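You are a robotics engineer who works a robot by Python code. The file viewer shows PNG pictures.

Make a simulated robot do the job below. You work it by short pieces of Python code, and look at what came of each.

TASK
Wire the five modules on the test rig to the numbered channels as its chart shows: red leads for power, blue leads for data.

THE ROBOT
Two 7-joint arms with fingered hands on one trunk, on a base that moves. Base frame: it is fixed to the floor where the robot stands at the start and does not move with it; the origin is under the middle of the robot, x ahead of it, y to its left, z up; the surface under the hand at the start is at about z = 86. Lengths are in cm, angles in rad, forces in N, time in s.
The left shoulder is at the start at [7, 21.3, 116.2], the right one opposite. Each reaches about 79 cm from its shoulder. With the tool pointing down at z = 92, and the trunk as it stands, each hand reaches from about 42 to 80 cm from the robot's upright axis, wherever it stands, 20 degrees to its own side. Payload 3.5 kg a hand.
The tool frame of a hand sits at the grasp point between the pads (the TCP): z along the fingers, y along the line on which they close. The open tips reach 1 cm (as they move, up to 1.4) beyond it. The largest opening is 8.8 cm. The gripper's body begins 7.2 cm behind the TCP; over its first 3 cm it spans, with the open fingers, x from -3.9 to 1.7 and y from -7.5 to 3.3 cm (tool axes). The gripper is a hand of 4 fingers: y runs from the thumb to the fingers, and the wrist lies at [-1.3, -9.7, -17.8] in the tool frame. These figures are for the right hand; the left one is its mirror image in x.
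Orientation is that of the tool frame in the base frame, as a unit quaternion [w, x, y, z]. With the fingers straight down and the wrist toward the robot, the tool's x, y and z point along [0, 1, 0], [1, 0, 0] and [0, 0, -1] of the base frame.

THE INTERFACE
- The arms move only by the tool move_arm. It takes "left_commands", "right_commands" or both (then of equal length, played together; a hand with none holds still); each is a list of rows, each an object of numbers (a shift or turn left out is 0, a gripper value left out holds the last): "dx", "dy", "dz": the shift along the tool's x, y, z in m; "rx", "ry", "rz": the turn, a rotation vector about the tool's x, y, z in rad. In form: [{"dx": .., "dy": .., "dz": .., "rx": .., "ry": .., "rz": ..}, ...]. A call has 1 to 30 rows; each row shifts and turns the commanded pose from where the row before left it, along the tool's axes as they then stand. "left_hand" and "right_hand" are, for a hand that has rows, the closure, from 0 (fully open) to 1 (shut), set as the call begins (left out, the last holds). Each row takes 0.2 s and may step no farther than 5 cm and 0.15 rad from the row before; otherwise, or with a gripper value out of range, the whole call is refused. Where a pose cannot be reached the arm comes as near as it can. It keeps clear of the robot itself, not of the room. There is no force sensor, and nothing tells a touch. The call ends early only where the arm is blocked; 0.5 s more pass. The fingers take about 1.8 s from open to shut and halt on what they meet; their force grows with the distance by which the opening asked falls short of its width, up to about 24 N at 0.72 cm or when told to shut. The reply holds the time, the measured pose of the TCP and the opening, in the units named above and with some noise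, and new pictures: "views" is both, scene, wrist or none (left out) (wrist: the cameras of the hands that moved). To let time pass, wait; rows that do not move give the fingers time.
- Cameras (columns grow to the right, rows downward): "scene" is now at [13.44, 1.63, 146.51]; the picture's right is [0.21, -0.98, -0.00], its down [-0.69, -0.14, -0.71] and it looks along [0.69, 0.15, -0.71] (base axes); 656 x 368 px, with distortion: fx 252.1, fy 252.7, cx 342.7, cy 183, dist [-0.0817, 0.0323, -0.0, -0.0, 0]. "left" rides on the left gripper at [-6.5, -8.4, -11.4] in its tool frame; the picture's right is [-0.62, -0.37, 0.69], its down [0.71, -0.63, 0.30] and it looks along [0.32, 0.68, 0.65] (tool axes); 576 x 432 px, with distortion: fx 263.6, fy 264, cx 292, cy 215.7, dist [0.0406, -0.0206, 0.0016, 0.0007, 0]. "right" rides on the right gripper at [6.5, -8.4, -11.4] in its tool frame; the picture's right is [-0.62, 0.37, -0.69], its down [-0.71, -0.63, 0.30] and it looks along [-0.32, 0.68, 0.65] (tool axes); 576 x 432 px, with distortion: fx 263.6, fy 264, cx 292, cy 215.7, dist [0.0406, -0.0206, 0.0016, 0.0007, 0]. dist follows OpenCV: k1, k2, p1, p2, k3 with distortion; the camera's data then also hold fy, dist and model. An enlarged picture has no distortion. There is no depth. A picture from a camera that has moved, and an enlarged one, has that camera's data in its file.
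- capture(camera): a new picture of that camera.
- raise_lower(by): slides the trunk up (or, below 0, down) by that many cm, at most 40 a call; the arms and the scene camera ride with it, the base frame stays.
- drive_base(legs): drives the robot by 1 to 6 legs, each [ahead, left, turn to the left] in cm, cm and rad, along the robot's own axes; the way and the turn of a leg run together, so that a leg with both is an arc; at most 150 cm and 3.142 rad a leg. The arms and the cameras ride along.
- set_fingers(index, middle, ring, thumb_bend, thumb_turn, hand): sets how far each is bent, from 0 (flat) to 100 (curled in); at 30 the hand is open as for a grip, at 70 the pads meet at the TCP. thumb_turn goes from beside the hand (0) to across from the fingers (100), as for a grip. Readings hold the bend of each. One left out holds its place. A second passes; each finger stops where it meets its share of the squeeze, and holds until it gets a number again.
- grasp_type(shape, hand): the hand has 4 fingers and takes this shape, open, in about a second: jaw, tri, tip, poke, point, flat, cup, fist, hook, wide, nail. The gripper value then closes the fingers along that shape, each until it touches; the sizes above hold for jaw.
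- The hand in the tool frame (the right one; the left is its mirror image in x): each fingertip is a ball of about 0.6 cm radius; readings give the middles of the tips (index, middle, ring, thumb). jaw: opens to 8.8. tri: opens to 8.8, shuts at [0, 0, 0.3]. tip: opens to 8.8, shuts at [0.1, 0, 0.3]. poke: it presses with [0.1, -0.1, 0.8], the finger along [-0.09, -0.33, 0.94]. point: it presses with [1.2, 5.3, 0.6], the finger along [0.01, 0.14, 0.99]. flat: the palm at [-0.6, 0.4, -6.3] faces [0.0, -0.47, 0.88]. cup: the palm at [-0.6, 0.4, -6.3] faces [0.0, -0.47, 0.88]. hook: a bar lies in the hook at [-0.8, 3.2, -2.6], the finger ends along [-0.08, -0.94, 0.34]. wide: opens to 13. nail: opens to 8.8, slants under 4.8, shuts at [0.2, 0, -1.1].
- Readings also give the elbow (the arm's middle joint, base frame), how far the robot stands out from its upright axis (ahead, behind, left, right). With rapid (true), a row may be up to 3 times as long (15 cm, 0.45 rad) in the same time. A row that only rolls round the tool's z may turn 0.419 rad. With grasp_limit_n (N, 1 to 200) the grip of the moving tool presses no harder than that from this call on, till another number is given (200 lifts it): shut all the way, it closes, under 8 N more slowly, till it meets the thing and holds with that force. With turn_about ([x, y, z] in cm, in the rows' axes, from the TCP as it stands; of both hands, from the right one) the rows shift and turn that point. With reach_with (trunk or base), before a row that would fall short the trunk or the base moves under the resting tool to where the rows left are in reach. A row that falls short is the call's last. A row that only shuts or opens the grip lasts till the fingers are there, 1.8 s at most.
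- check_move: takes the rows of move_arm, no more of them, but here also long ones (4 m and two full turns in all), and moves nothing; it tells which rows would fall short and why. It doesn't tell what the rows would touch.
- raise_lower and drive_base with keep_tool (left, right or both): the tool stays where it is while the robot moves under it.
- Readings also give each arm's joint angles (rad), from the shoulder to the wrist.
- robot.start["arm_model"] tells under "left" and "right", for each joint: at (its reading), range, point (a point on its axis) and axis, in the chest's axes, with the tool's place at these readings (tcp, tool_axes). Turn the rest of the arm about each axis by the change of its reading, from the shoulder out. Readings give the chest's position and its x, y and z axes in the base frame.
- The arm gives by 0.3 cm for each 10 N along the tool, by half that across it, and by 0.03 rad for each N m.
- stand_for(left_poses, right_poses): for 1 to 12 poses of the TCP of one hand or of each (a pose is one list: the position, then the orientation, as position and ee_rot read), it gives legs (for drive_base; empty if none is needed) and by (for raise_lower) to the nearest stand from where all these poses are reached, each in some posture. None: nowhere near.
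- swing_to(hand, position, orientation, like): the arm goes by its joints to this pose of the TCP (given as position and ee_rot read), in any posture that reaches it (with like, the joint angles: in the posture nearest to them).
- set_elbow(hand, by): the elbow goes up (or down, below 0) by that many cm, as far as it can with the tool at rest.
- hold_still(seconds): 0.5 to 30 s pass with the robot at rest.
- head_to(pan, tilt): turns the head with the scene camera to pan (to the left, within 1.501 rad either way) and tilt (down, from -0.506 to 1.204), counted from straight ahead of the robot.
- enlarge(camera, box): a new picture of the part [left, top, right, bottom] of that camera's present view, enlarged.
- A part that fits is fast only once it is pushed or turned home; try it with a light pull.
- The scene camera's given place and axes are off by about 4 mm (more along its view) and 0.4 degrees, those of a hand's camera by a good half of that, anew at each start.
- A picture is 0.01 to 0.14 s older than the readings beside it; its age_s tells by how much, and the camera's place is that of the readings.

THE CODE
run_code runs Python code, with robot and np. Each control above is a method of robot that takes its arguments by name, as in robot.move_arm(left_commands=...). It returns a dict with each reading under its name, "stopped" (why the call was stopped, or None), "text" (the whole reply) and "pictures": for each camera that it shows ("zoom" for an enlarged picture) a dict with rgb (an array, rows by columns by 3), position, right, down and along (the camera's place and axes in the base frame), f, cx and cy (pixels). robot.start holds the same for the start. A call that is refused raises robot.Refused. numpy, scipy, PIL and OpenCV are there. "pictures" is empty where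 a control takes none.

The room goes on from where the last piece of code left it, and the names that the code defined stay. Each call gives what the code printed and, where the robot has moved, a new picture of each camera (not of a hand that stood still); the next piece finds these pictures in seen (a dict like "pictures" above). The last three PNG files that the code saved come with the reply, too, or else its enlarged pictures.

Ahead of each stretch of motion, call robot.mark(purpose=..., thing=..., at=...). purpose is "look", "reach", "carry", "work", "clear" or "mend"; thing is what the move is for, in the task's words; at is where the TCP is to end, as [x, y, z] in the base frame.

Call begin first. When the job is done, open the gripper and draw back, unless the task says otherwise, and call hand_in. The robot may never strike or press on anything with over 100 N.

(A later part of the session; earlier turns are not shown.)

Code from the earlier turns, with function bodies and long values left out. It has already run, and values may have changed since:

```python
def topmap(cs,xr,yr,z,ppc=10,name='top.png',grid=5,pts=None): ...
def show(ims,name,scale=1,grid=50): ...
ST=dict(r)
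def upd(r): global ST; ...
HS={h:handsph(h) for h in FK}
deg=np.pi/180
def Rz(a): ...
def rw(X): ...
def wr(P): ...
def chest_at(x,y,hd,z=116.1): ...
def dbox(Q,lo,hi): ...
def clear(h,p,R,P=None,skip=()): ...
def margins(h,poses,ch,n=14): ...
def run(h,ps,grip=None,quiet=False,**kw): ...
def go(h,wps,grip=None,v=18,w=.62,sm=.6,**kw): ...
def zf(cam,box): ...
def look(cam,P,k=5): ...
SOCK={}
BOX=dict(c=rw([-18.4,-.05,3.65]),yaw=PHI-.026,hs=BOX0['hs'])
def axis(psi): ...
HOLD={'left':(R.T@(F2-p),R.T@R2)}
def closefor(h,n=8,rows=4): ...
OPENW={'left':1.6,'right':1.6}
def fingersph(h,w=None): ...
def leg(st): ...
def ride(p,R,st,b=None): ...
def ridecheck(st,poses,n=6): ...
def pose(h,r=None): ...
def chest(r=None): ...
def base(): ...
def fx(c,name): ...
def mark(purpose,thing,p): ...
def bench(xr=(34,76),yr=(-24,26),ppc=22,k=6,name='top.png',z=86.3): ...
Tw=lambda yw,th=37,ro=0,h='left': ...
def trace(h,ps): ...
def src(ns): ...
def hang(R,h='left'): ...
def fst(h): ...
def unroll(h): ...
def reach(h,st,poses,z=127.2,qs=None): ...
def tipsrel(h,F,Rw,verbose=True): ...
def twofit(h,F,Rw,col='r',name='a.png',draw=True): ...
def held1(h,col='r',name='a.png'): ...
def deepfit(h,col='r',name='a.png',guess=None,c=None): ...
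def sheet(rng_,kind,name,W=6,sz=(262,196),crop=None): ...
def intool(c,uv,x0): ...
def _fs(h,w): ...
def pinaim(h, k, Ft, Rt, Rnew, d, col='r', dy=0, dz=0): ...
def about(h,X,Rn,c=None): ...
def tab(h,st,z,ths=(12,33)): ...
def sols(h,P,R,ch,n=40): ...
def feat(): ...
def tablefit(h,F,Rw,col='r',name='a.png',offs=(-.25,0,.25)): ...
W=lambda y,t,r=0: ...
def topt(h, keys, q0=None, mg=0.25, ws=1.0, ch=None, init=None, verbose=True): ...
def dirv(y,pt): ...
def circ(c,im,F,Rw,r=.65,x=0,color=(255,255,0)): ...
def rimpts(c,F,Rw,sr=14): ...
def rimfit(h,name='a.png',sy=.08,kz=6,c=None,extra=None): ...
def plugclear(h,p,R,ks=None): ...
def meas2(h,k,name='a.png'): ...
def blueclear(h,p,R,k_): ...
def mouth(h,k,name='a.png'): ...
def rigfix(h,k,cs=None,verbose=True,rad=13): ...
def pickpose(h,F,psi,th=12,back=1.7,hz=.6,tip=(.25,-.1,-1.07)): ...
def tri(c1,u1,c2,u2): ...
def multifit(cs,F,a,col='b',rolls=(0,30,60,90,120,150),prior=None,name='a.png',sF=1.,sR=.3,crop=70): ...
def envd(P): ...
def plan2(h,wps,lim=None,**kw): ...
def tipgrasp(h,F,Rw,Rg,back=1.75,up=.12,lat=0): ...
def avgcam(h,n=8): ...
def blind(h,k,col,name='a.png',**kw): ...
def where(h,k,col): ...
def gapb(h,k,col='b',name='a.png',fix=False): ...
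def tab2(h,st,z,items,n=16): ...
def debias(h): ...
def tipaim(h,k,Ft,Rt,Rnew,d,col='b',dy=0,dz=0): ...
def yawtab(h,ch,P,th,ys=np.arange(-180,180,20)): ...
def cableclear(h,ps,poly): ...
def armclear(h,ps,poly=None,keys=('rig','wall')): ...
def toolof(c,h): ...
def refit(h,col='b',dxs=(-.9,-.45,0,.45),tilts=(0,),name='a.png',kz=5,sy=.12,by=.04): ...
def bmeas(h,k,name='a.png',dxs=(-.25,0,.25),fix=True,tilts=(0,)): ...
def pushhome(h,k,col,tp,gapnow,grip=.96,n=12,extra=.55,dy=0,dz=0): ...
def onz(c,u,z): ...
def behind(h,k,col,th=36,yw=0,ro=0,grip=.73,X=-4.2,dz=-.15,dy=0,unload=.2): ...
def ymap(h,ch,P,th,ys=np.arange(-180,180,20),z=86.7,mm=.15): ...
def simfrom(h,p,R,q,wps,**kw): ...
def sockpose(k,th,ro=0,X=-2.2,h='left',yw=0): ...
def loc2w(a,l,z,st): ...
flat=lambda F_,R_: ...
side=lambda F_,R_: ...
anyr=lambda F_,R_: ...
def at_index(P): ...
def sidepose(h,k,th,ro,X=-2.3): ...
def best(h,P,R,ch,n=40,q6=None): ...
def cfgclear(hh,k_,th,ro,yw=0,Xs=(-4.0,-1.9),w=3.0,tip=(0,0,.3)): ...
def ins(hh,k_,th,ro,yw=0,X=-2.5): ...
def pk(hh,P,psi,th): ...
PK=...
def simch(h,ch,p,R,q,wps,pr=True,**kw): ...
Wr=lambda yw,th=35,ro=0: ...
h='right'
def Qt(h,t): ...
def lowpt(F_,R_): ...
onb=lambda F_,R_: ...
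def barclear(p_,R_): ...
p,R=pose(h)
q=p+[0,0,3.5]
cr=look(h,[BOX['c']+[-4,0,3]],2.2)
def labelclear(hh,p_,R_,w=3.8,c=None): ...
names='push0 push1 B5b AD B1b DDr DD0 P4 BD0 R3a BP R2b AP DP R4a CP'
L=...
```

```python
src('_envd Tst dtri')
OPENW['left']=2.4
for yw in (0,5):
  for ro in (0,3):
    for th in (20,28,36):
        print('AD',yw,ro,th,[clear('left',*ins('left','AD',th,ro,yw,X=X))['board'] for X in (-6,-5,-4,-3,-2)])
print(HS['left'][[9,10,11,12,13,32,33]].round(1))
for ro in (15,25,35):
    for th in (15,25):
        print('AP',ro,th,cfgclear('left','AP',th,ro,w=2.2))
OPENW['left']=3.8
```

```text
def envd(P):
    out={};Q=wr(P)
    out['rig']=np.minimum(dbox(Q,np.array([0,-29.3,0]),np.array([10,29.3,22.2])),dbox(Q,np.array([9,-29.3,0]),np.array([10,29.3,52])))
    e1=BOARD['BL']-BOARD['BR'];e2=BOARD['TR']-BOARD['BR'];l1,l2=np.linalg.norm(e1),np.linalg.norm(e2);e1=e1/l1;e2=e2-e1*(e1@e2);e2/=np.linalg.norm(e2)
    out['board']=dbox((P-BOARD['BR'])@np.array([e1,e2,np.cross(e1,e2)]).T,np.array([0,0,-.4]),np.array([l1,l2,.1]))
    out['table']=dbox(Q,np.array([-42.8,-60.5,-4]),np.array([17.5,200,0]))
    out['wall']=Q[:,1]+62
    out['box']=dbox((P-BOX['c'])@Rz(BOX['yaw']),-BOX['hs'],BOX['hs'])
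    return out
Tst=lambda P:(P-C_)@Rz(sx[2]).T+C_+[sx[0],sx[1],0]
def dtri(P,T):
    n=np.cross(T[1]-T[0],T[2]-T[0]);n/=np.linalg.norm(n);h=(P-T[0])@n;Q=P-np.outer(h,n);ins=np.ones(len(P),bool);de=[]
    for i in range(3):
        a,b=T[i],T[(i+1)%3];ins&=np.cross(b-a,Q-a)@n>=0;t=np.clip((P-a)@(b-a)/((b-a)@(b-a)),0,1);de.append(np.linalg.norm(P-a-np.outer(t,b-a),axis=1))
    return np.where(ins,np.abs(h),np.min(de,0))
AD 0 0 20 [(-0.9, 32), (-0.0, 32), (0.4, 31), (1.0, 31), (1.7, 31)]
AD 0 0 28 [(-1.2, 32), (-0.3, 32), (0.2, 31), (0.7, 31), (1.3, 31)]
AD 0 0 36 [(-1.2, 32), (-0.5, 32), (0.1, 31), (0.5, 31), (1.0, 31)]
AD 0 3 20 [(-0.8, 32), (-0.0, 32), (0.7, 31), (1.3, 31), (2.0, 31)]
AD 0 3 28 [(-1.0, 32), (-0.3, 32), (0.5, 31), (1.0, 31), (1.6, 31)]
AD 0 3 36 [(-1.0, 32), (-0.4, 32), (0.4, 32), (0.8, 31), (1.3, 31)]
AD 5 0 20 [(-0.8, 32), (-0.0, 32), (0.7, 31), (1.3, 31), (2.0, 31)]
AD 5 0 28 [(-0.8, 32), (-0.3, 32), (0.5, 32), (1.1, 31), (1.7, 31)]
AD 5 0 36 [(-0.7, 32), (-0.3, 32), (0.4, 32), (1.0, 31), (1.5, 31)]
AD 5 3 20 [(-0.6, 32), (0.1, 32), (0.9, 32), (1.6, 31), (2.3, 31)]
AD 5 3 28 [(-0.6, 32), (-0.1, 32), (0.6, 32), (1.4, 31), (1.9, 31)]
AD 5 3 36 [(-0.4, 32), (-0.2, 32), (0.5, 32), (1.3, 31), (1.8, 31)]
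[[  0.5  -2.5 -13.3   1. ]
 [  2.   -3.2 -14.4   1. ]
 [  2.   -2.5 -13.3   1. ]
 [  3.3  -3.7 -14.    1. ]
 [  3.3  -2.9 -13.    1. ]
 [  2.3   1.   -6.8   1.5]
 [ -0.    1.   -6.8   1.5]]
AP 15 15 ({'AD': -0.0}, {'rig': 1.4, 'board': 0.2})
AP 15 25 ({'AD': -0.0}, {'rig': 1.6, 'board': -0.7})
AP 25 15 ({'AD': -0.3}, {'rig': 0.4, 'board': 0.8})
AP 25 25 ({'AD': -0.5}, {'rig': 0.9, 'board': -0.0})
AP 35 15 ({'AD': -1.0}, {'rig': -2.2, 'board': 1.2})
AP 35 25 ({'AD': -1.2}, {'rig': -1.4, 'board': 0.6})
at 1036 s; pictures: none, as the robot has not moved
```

```python
ST2=(-6,-11,-.5);b=base();pr_=loc2w(29,-20,109,b);Rr_=Wr(22,-15)
ps=plan2(h,[((47.5,0,103),Wr(12,4)),(pr_,Rr_)],v=16,lim=dict(box=-.5));trace(h,ps)
print(leg(ST2));ridecheck(ST2,{'left':pose('left'),'right':(pr_,Rr_)},n=12)
ch=chest_at(*ST2,127.2);pl,Rl=ride(*pose('left'),ST2);print(pl.round(1),hang(Rl,'left'))
pp,Rp=pk('left',(53.66,-22.6),-79,37)
ps_,q1=simch('left',ch,pl,Rl,np.array(ST['left_joint angles']),[((48,-8,101),Tw(-50,25)),(pp+[0,0,4],Rp),(pp,Rp)],v=25,w=.8)
ps_,q2=simch('left',ch,pp,Rp,q1,[(pp+[0,1,5],Rp),((55,-10,98),Tw(-50,33)),((59,6,102),Tw(-15,33)),((66,16,103),Tw(3,30)),ins('left','AD',30,0,X=-4)],v=20)
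ps_,q3=simch('left',ch,*ins('left','AD',30,0,X=-4),q2,[((66,15,106),Tw(3,25)),((47,3.4,99),Tw(4,30)),((47,3.4,90),Tw(4,38)),((48.5,3.4,88),Tw(4,50)),((51,3.4,87.9),Tw(4,53)),((58.5,3.4,87.9),Tw(4,53))],v=14)
```

```text
sim rows 9 err 0.00 margin 0.16 q [ 2.5   0.11  0.72  2.3   1.11 -0.82  1.74] elbow [ 43. -12. 149.] {'rig': (20.7, 36, 0), 'board': (13.8, 36, 0), 'table': (11.8, 43, 0), 'wall': (35.1, 54, 8), 'box': (4.2, 43, 0)} 
check: every row is in reach 
0.16/1 0.19/1 0.25/1 0.30/4 0.32/4 0.33/3 0.25/3 0.22/3 0.21/3
[-15.296032767604265, -1.3620516439509125, -1.093]
left ends [ 40.9  12.8 110.1] [-34.   10.5  24. ] {'rig': (28.2, 36, np.float64(0.9)), 'board': (19.3, 36, np.float64(0.7)), 'table': (24.2, 43, np.float64(0.5)), 'wall': (51.9, 49, np.float64(1.0)), 'box': (17.9, 43, np.float64(1.0))}
right ends [  9.9 -42.5 109. ] [-70.5 -41.3  22.9] {'rig': (26.1, 36, np.float64(0.0)), 'board': (25.1, 36, np.float64(0.0)), 'table': (23.1, 43, np.float64(0.0)), 'wall': (9.9, 53, np.float64(1.0)), 'box': (17.3, 43, np.float64(0.0))}
[ 40.9  12.8 110.1] yaw 10 th 4 roll 0
0.25/3 0.22/3 0.19/3 0.16/3 0.15/3 0.15/3 0.16/3 0.19/3 0.25/3 0.35/3 0.48/3 0.63/3 0.63/1 0.62/1 0.63/1 [1.72 0.22 0.19 1.66 0.01 0.8  0.62] {'rig': 20.6, 'board': 21.7, 'table': 0.4, 'wall': 33.6, 'box': 7.2}
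0.64/1 0.66/1 0.69/3 0.62/3 0.57/3 0.54/3 0.52/3 0.50/4 0.44/4 0.41/4 0.39/4 0.39/4 0.42/4 0.44/4 0.47/4 0.52/4 0.58/4 0.61/4 0.62/4 [ 2.    0.68 -0.01  1.07  0.85 -0.11  1.21] {'rig': 3.8, 'board': 0.1, 'table': 0.7, 'wall': 33.7, 'box': 5.3}
0.62/4 0.60/4 0.56/4 0.52/4 0.49/4 0.47/4 0.45/4 0.44/4 0.43/4 0.42/4 0.41/4 0.40/4 0.39/4 0.38/4 0.38/4 0.37/4 0.34/4 0.29/4 0.24/4 0.24/4 0.28/4 0.31/4 0.33/4 0.32/4 [1.51 0.07 0.13 1.38 1.14 0.23 2.43] {'rig': 3.9, 'board': 0.2, 'table': 0.6, 'wall': 40.4, 'box': -3.6}
at 1036 s; pictures: scene
```

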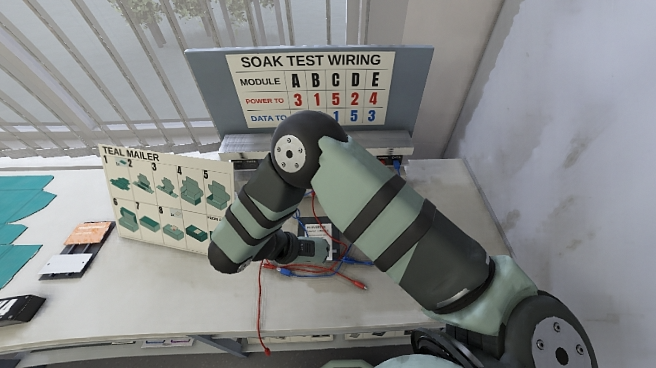

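```python
mark('clear','black box',pr_)
ps=plan2(h,[((47.5,0,103),Wr(12,4)),(pr_,Rr_)],v=16,lim=dict(box=-.5))
if plan2.ok:
    run(h,ps)
    cr=fx(robot.capture(camera='right')['pictures']['right'],'right');cl=fx(robot.capture(camera='left')['pictures']['left'],'left')
    show([cr],'a.png',scale=2)
    topmap([cr,cl],(-50,70),(-80,60),2,ppc=6,name='top.png',grid=10)
```

```text
sim rows 9 err 0.00 margin 0.16 q [ 2.5   0.11  0.72  2.3   1.11 -0.82  1.74] elbow [ 43. -12. 149.] {'rig': (20.7, 36, 0), 'board': (13.8, 36, 0), 'table': (11.8, 43, 0), 'wall': (35.1, 54, 8), 'box': (4.2, 43, 0)} 
check: every row is in reach 
t 1038.2 right [ 43.69  -9.41 109.03] err [-0.01 -0.    0.03] [0.1 0.2 0.1] open 2.69 q [ 2.44  0.16  0.79  2.31  1.2  -0.81  1.75] chest z 127.29
at 1038 s; pictures: scene, right, a.png, top.png
```

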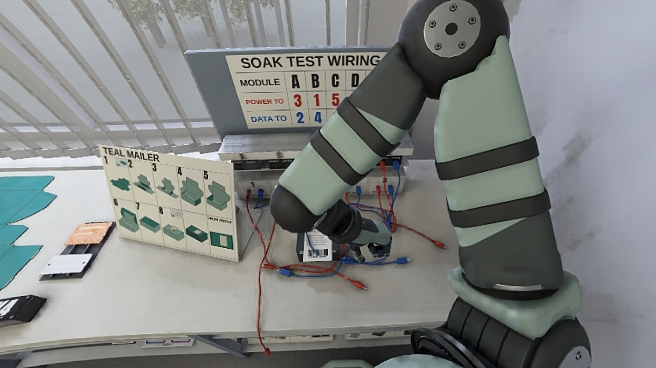

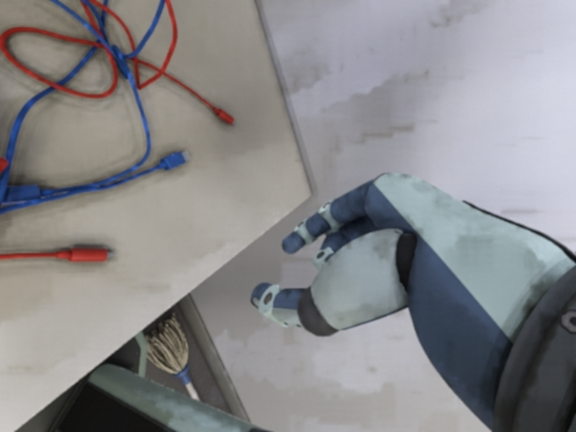

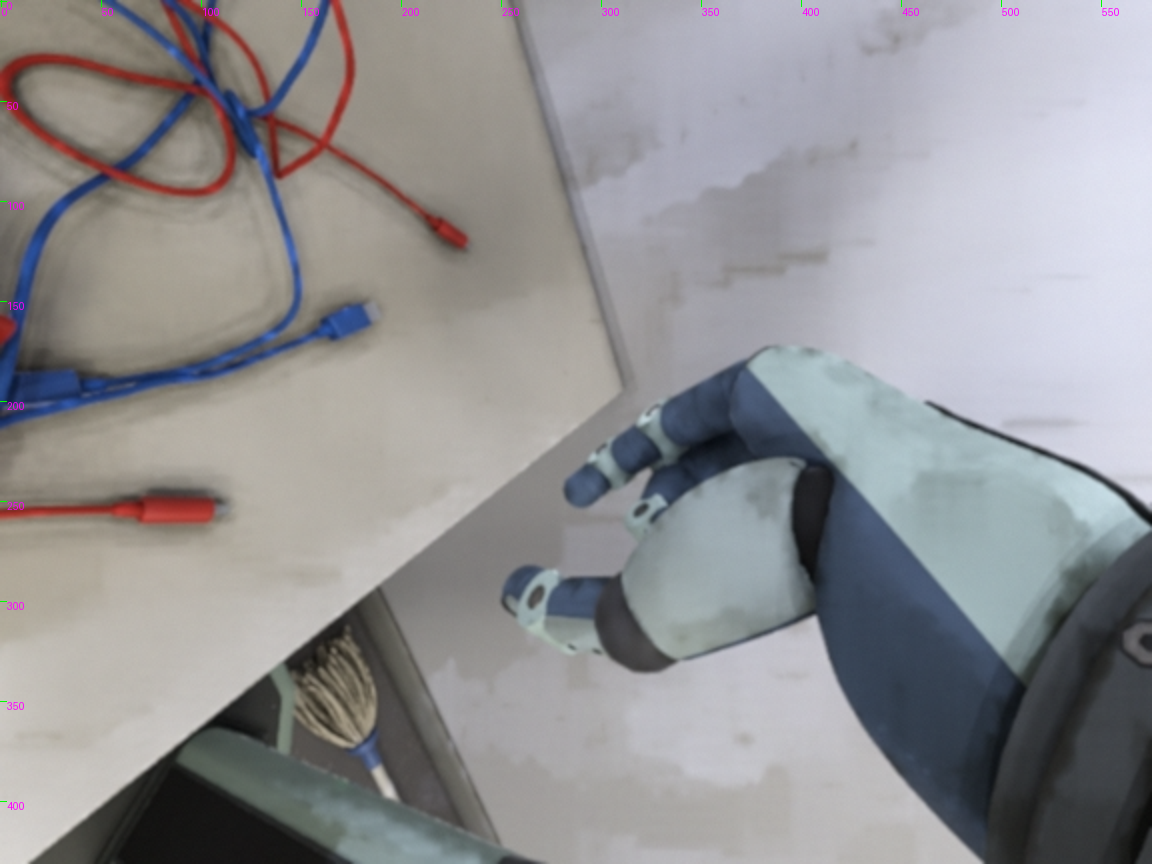

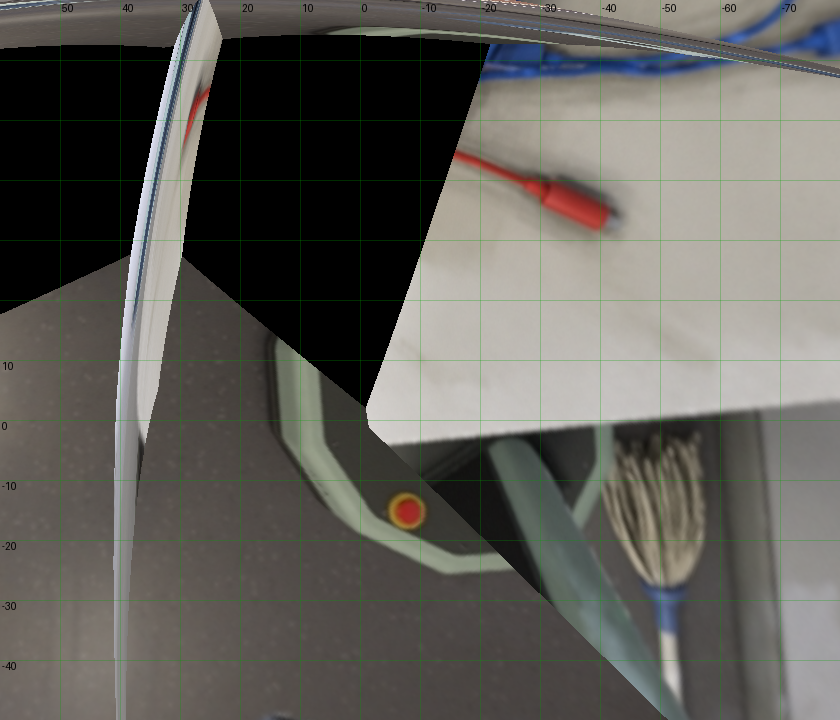

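```python
ST2=(-6,-8.8,-.52);lg=leg(ST2);b=base();pts=[b[:2].copy()];hd=b[2]
for i in range(20):
    a_=hd+lg[2]*(i+.5)/20;pts.append(pts[-1]+np.array([[np.cos(a_),-np.sin(a_)],[np.sin(a_),np.cos(a_)]])@np.array(lg[:2])/20)
print(lg,np.array(pts)[::5].round(1).tolist())
print(margins('left',L,chest_at(*ST2,127),n=20).round(2))
if np.array(pts)[:,1].min()>-11.2:
    mark('reach','blue lead from channel 2: second plug, for module A DATA',np.array([53.3,-21,87]))
    r=upd(robot.drive_base(legs=[lg]));print(r['stopped'],base());r=upd(robot.head_to(pan=.55,tilt=.75));print(chest()[0],pose('left')[0],pose('right')[0])
```

```text
[-15.225773342312698, 0.7984640845335305, -1.113] [[8.5, -9.0], [5.0, -10.5], [1.2, -11.0], [-2.6, -10.4], [-6.0, -8.8]]
[ 0.09  0.37  0.88  0.9   0.37  1.12 -1.   -1.    0.69  0.54  0.74  0.59  0.82 -1.    0.63  0.59]
None [-6.27 -8.58 -0.51]
[ -6.07  -8.39 127.39] [ 40.54  14.21 110.12] [  8.65 -40.52 108.99]
at 1043 s; pictures: scene, right, left
```

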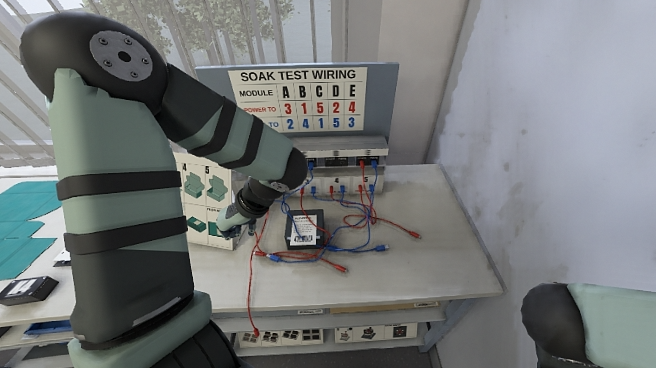

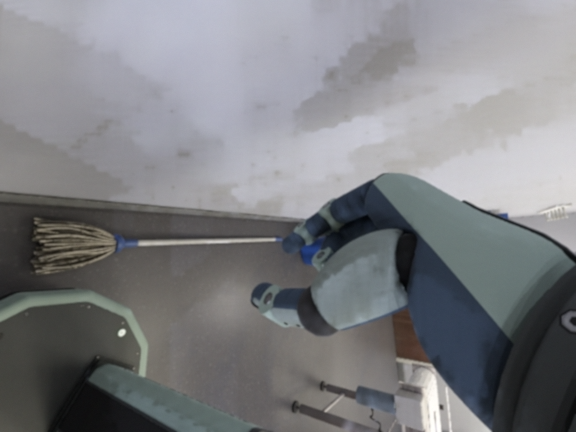

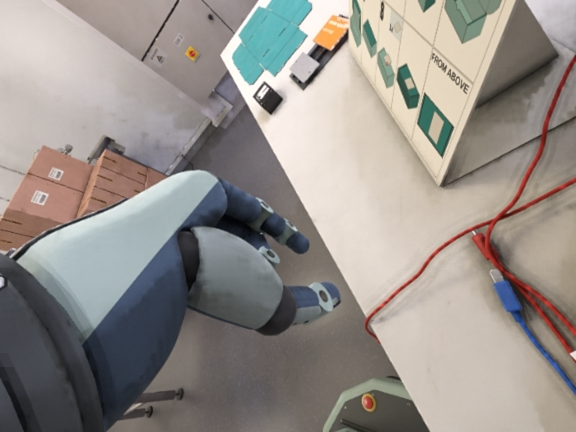

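```python
h='left';k='AD'
c1=look('scene',[[53.5,-21,86.7]],9)
F5,R5_=multifit([c1],np.array([53.66,-22.6,86.68]),axis(-79*deg),rolls=(0,),prior=flat,name=None);ims=multifit.ims
P=np.array([48.03,14.08,86.8]);cs_=[look('scene',[P-axis(76*deg)*1.2],9),look('left',[P-axis(76*deg)*1.2],6)]
FB1b,RB1b=multifit(cs_,P,axis(76*deg),prior=anyr,name=None);show(ims+multifit.ims,'a.png',grid=0)
cs=bench((28,80),(-40,34),ppc=14,name='top.png')
```

```text
68 [ 53.44 -22.22  86.71] yaw -79 pitch 1 roll -3
  162 [47.99 13.89 86.99] yaw 76 pitch 7 roll -82
  138 [48.03 13.87 87.09] yaw 76 pitch 9 roll 85
  137 [48.04 13.87 87.1 ] yaw 75 pitch 9 roll 85
at 1043 s; pictures: a.png, top.png
```

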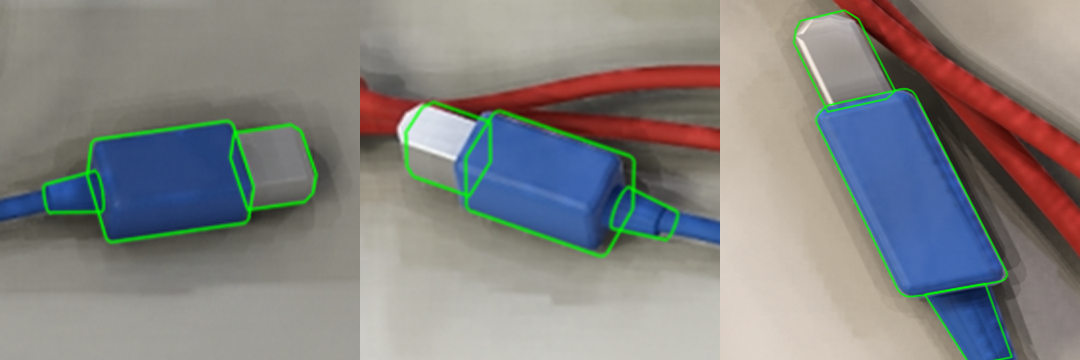

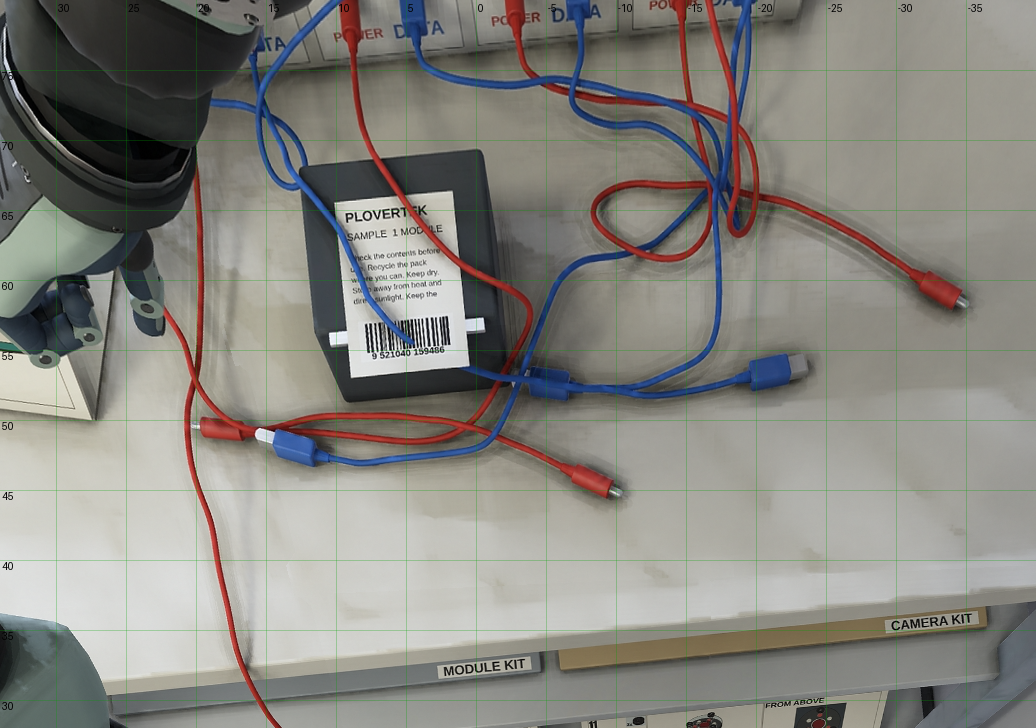

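```python
Rg=Tw(-79,31);qg=tipgrasp(h,F5+[.1,-.2,0],R5_,Rg,back=1.85,up=.05)
ps=plan2(h,[((47,-6,102),Tw(-45,22)),(qg+[-.1,.5,3.5],Rg,12)],v=22,w=.75);trace(h,ps)
if plan2.ok:
    run(h,ps+[ps[-1]]);fst(h);F5,R5_=tablefit(h,F5,R5_,'b')
```

```text
sim rows 18 err 0.00 margin 0.18 q [1.85 0.21 0.28 1.71 0.26 0.68 0.7 ] elbow [ 38.  -2. 133.] {'rig': (20.6, 41, 17), 'board': (21.3, 40, 1), 'table': (4.5, 46, 17), 'wall': (33.3, 36, 17), 'box': (6.9, 46, 11)} 
check: every row is in reach 
0.25/3 0.23/3 0.20/3 0.18/3 0.18/3 0.18/3 0.20/3 0.24/3 0.29/3 0.34/3 0.40/3 0.46/3 0.53/3 0.60/3 0.61/1 0.61/1 0.61/1 0.61/1
t 1047.8 left [ 53.11 -19.92  90.59] err [-0.04  0.01 -0.  ] [-0.1  0.2  0.2] open 2.1 q [1.87 0.18 0.23 1.74 0.25 0.69 0.74] chest z 127.3
 open 2.1 tips [[0.08, 1.79, 0.41], [0.01, -2.0, 0.36]] dist 3.79 bend [57.0, 93.0, 95.0, 60.0, 100.0] t 1047.8
 fit 96 [ 53.34 -22.07  86.57] yaw -83.7 pitch -0.8 roll -0.5
 tips vs plug [[-2.02, 2.03, 3.6], [-2.07, -1.76, 3.68]] mid [-2.04  0.13  3.64]
at 1048 s; pictures: scene, left, a.png
```

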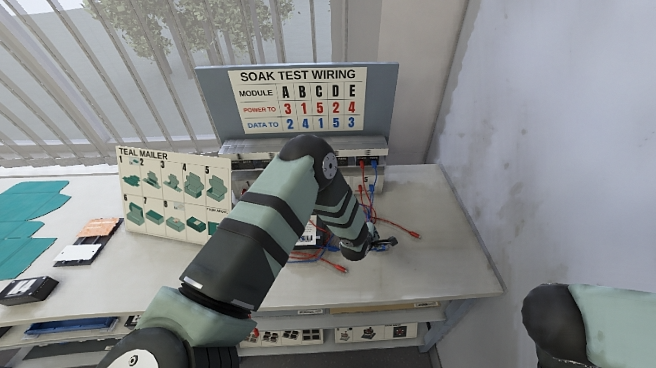

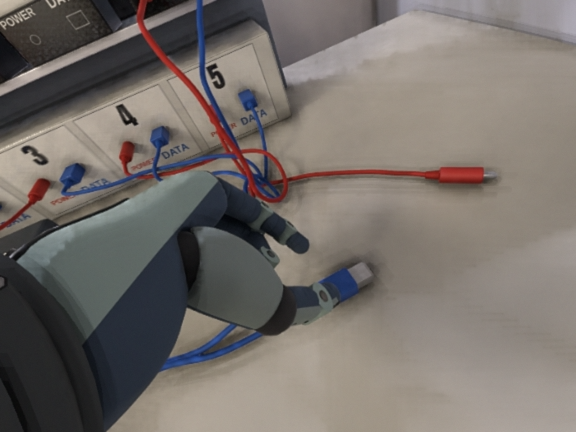

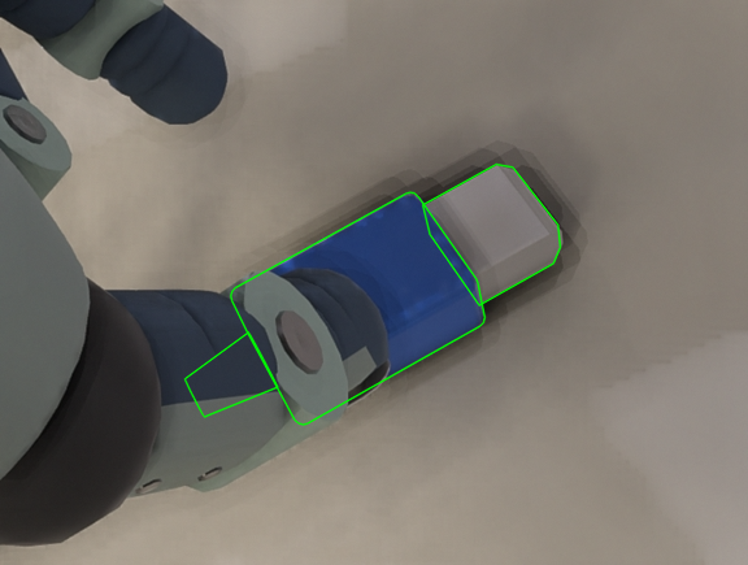

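```python
Rg=Tw(-78,31);qg=tipgrasp(h,F5,R5_,Rg,back=1.9,up=.06)
ps=plan2(h,[(qg+[0,0,1.2],Rg,6),(qg,Rg,3)],lim=dict(table=-.3))
if plan2.ok:
    run(h,ps+[ps[-1]]);F5,R5_=tablefit(h,F5,R5_,'b')
```

```text
sim rows 7 err 0.00 margin 0.58 q [1.73 0.21 0.31 1.62 0.27 0.71 0.68] elbow [ 38.  -3. 129.] {'rig': (20.7, 41, 0), 'board': (35.0, 52, 6), 'table': (0.9, 46, 6), 'wall': (33.0, 36, 3), 'box': (9.2, 15, 5)} 
check: every row is in reach 
t 1049.9 left [ 52.87 -20.06  87.04] err [-0.14 -0.03  0.03] [-0.1 -0.1 -0.1] open 2.57 q [1.75 0.16 0.25 1.64 0.25 0.71 0.76] chest z 127.31
 fit 159 [ 53.45 -22.2   86.68] yaw -84.4 pitch 0.0 roll -1.1
 tips vs plug [[-2.01, 1.57, 0.16], [-2.01, -2.14, 0.05]] mid [-2.01 -0.28  0.11]
at 1050 s; pictures: scene, left, a.png
```

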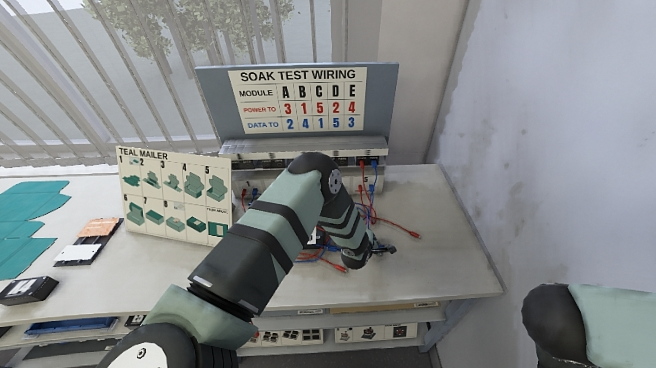

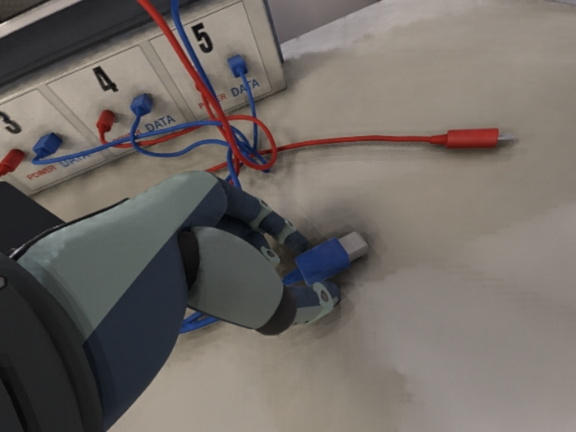

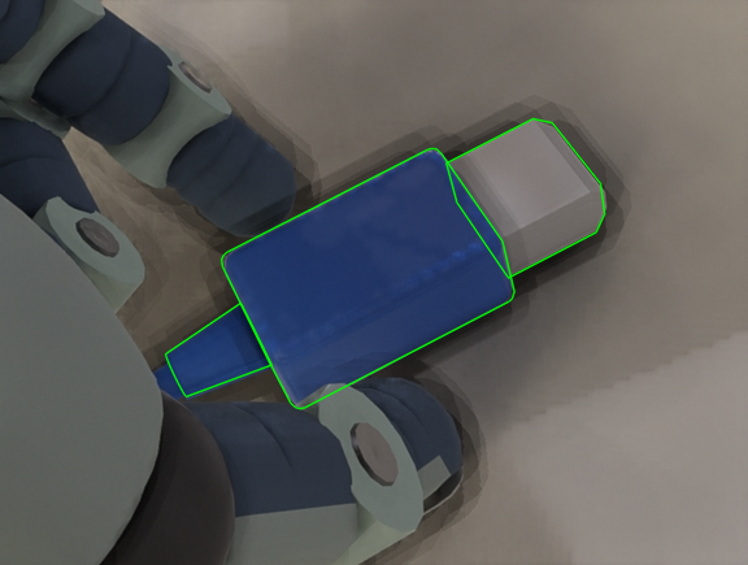

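```python
p,R=pose(h);q=p+R5_@[.15,.18,-.03]
run(h,[(q,R)]*2,quiet=True);closefor(h,10,5);fst(h)
p,R=pose(h);HOLD[h]=(R.T@(F5-p),R.T@R5_);refit(h,'b',dxs=(-.2,0,.2),name=None)
OPENW[h]=2.3
wps=[(p+[0,1,3.5],R,6),((54,-11,98),Tw(-55,31)),((57,-1,103),Tw(-30,31)),((60.5,7,104),Tw(-12,31))]
ps=plan2(h,wps,v=12);trace(h,ps)
if plan2.ok and 2.15<np.linalg.norm(np.subtract(*np.array(ST[h+'_fingertips'])[[0,3]]))<2.55:
    mark('carry','blue lead from channel 2: plug to module A DATA',rw(SOCK[k]+[-3.8,0,0]))
    run(h,ps,grip=1.0,grasp_limit_n=12);fst(h);refit(h,'b',dxs=(-.2,0,.2),tilts=(-20,0,20))
    cs=bench((36,80),(-26,34),ppc=16,name='top.png')
```

```text
t 1052.5 open 0.7 [-0.18  1.16  0.39 -0.15 -1.17  0.23]
 open 0.7 tips [[-0.18, 1.16, 0.39], [-0.15, -1.17, 0.23]] dist 2.34 bend [64.0, 99.0, 100.0, 67.0, 100.0] t 1052.5
 refit [148, 146, 146] [-1.56 -0.2   1.41] tilt 31.5 yaw -3.1 yaw -87.0 pitch -0.3 roll -1.2 [[-1.78, 1.26, 0.17], [-1.76, -1.07, 0.25]]
sim rows 20 err 0.00 margin 0.41 q [2.23 0.44 0.17 1.78 1.02 0.18 1.56] elbow [ 36.   6. 142.] {'rig': (14.2, 40, 19), 'board': (14.6, 41, 19), 'table': (1.0, 46, 0), 'wall': (32.9, 36, 0), 'box': (6.1, 46, 9)} 
check: every row is in reach 
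0.57/1 0.58/1 0.60/1 0.62/1 0.65/1 0.69/1 0.65/3 0.61/3 0.57/3 0.54/3 0.53/4 0.49/4 0.45/4 0.43/4 0.41/4 0.41/4 0.42/4 0.42/4 0.43/4 0.44/4
t 1057.5 left [ 60.62   7.15 103.92] err [ 0.12  0.15 -0.08] [ 0.2 -0.1 -0. ] open 0.51 q [2.24 0.48 0.2  1.8  1.06 0.21 1.55] chest z 127.28
 open 0.51 tips [[0.0, 1.25, 0.38], [0.3, -1.21, 0.38]] dist 2.48 bend [62.0, 100.0, 100.0, 67.0, 100.0] t 1057.5
 refit [118, 115, 115, 114] [-1.4  -0.2   1.26] tilt 22.4 yaw -6.8 yaw -25.0 pitch 8.6 roll -1.1 [[-1.79, 1.24, 0.32], [-1.78, -1.23, 0.12]]
at 1058 s; pictures: scene, left, a.png, top.png
```

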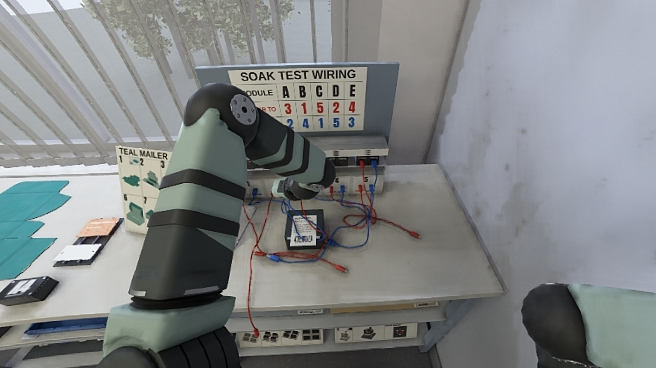

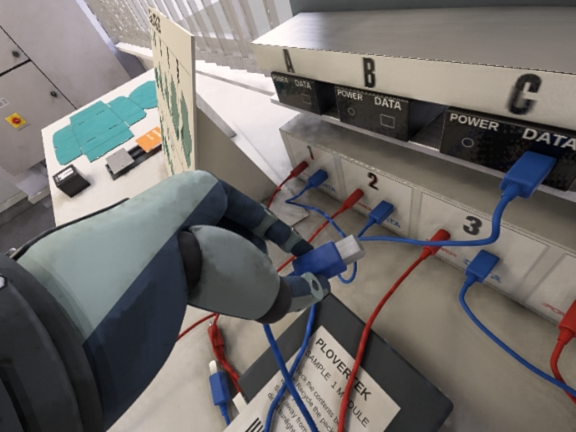

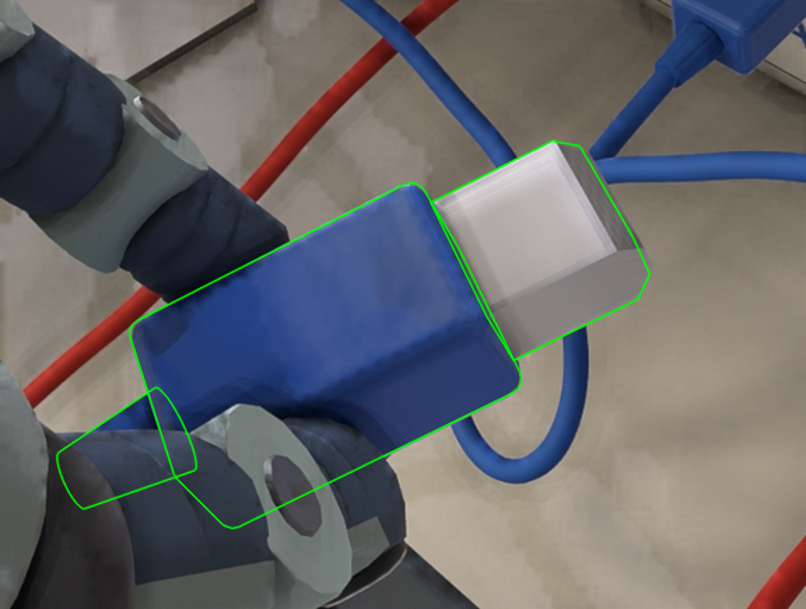

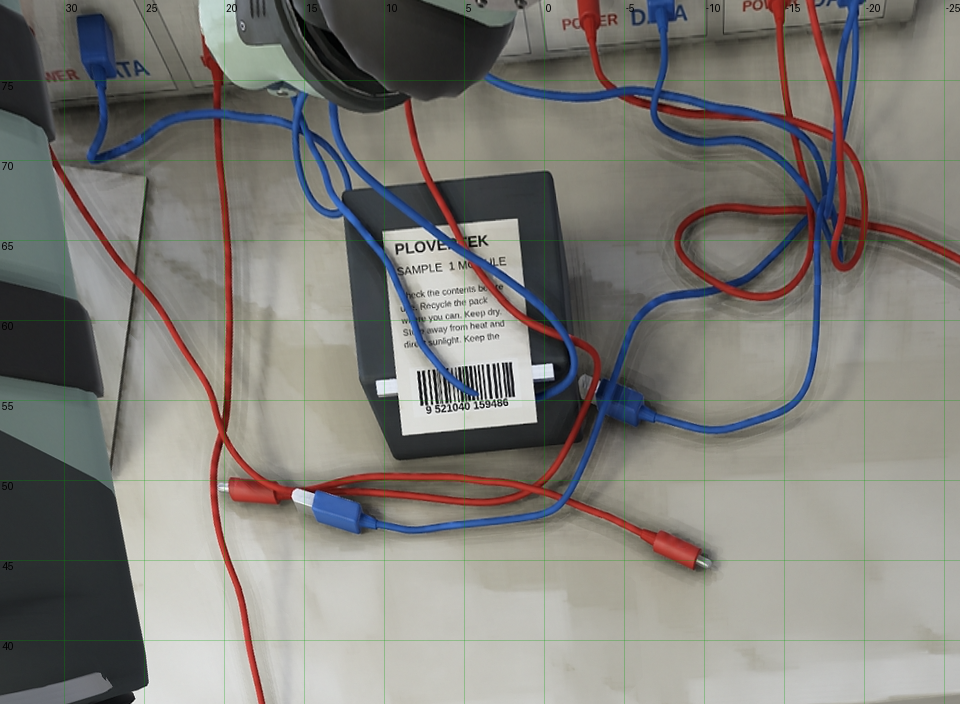

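```python
c1=look('scene',[[52,2,94]],10);c2=look('scene',[[56,5,98]],5);show([c1],'a.png',scale=2);show([c2],'b.png',scale=2)
c3=zf('left',[190,280,430,432]);show([c3],'c.png',scale=2)
```

```text
at 1058 s; pictures: a.png, b.png, c.png
```

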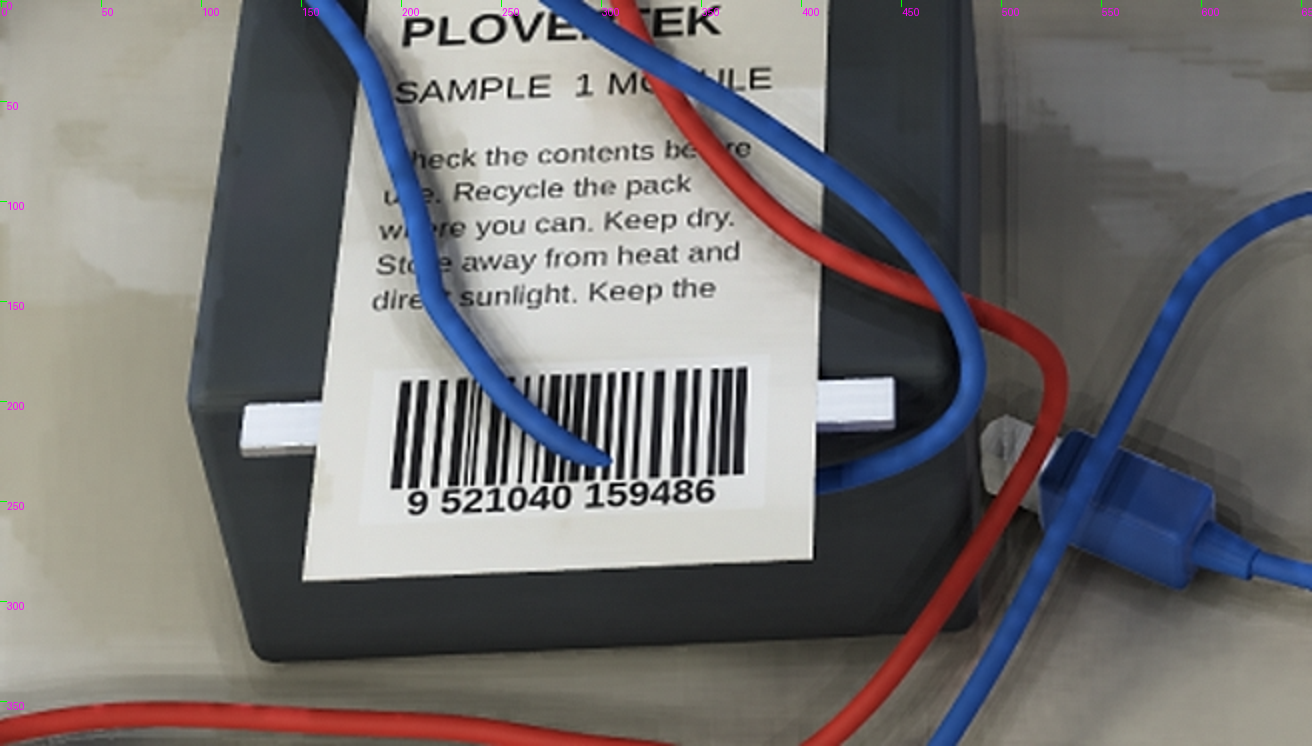

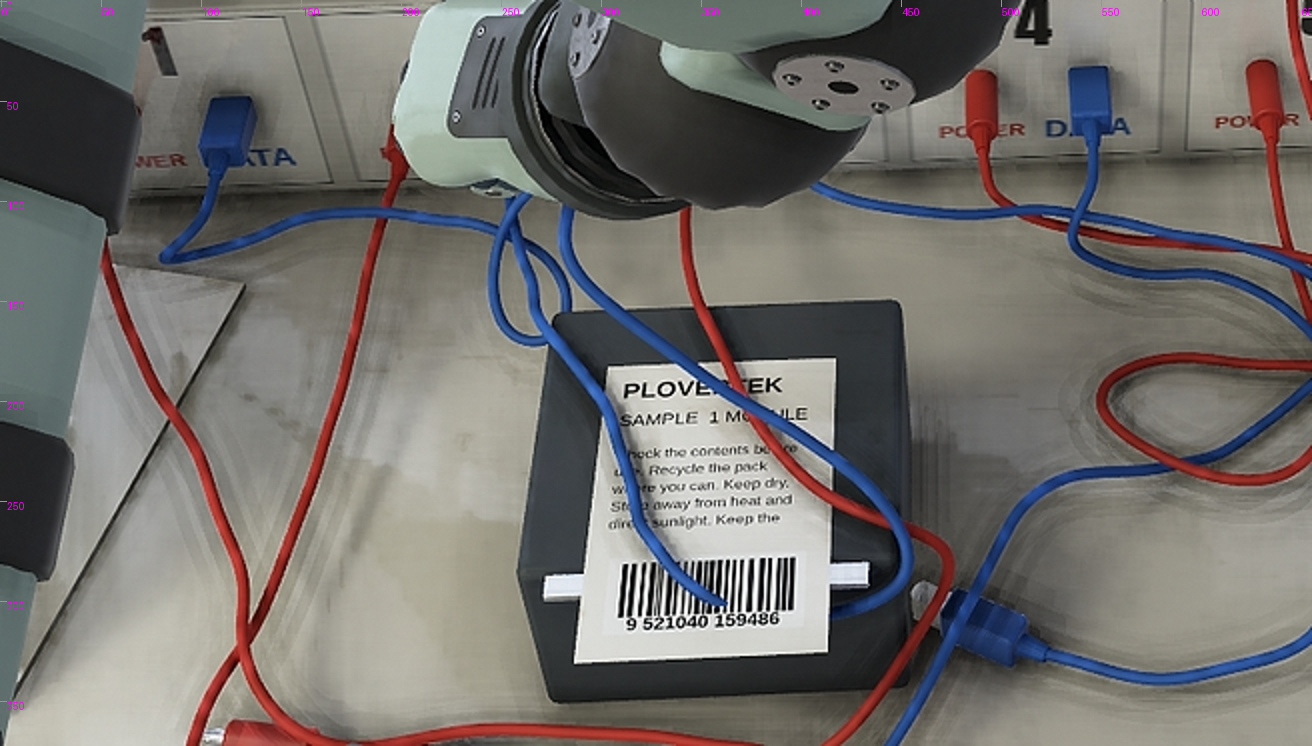

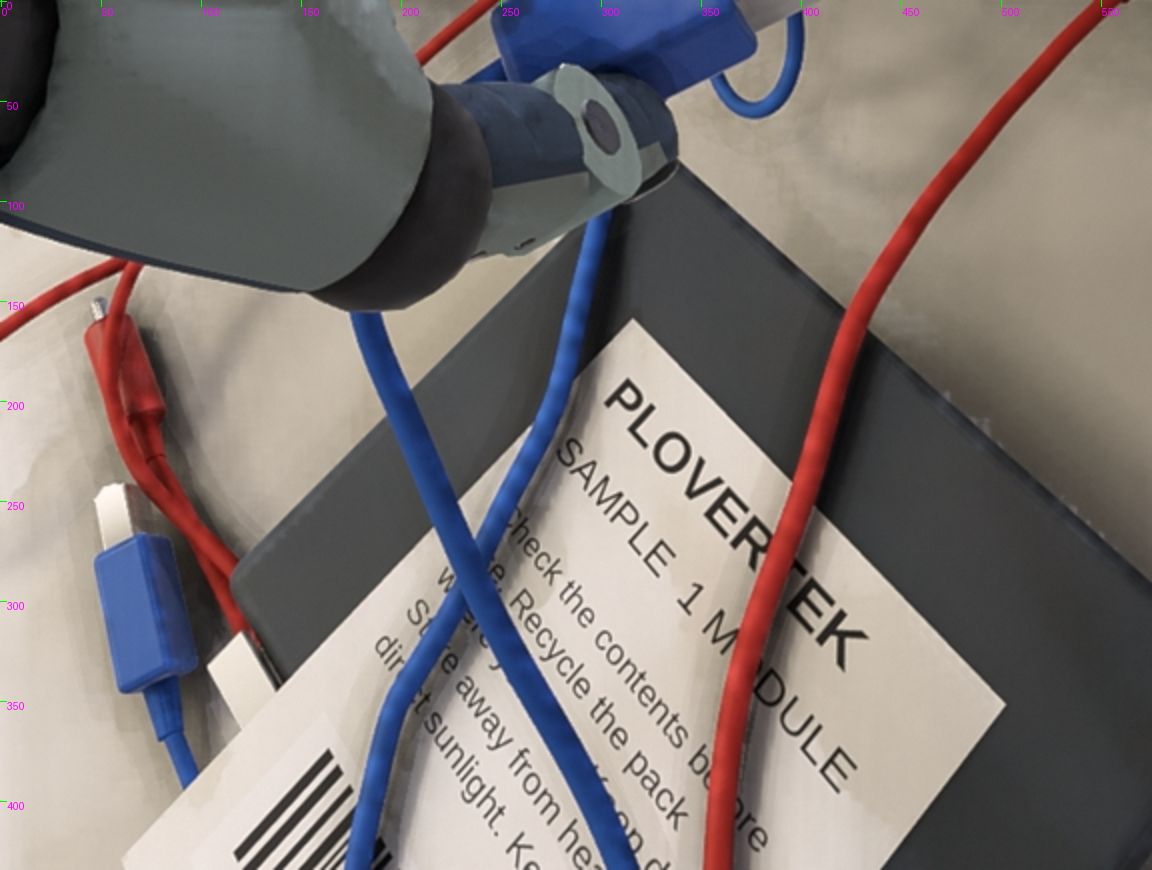

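```python
p,R=pose(h);q=p+[.5,1.5,5];Rn=Tw(-6,27)
ps=plan2(h,[(q,Rn)],v=6)
if plan2.ok:
    run(h,ps);fst(h);refit(h,'b',dxs=(-.2,0,.2),tilts=(-20,0,10),name='b.png');show([look('scene',[[56,5,98]],5)],'a.png',scale=2)
```

```text
sim rows 8 err 0.00 margin 0.43 q [ 2.35  0.36  0.06  1.71  1.   -0.09  1.49] elbow [ 34.   5. 145.] {'rig': (13.7, 40, 5), 'board': (13.1, 41, 7), 'table': (17.9, 46, 0), 'wall': (48.5, 49, 5), 'box': (10.3, 43, 0)} 
check: every row is in reach 
t 1059.6 left [ 61.01   8.54 108.95] err [-0.11 -0.11  0.03] [-0.3  0.3  0.1] open 0.01 q [ 2.34  0.46  0.19  1.7   1.14 -0.02  1.44] chest z 127.28
 open 0.01 tips [[-0.09, 0.64, 0.51], [0.15, -0.54, 0.39]] dist 1.21 bend [66.0, 93.0, 95.0, 70.0, 100.0] t 1059.6
 refit [12, 9, 8, 1] [-1.4  -0.24  0.8 ] tilt -18.3 yaw -9.4 yaw -25.3 pitch 44.2 roll 15.1 [[-1.28, 0.74, 0.62], [-1.27, -0.43, 0.92]]
at 1060 s; pictures: scene, left, b.png, a.png
```

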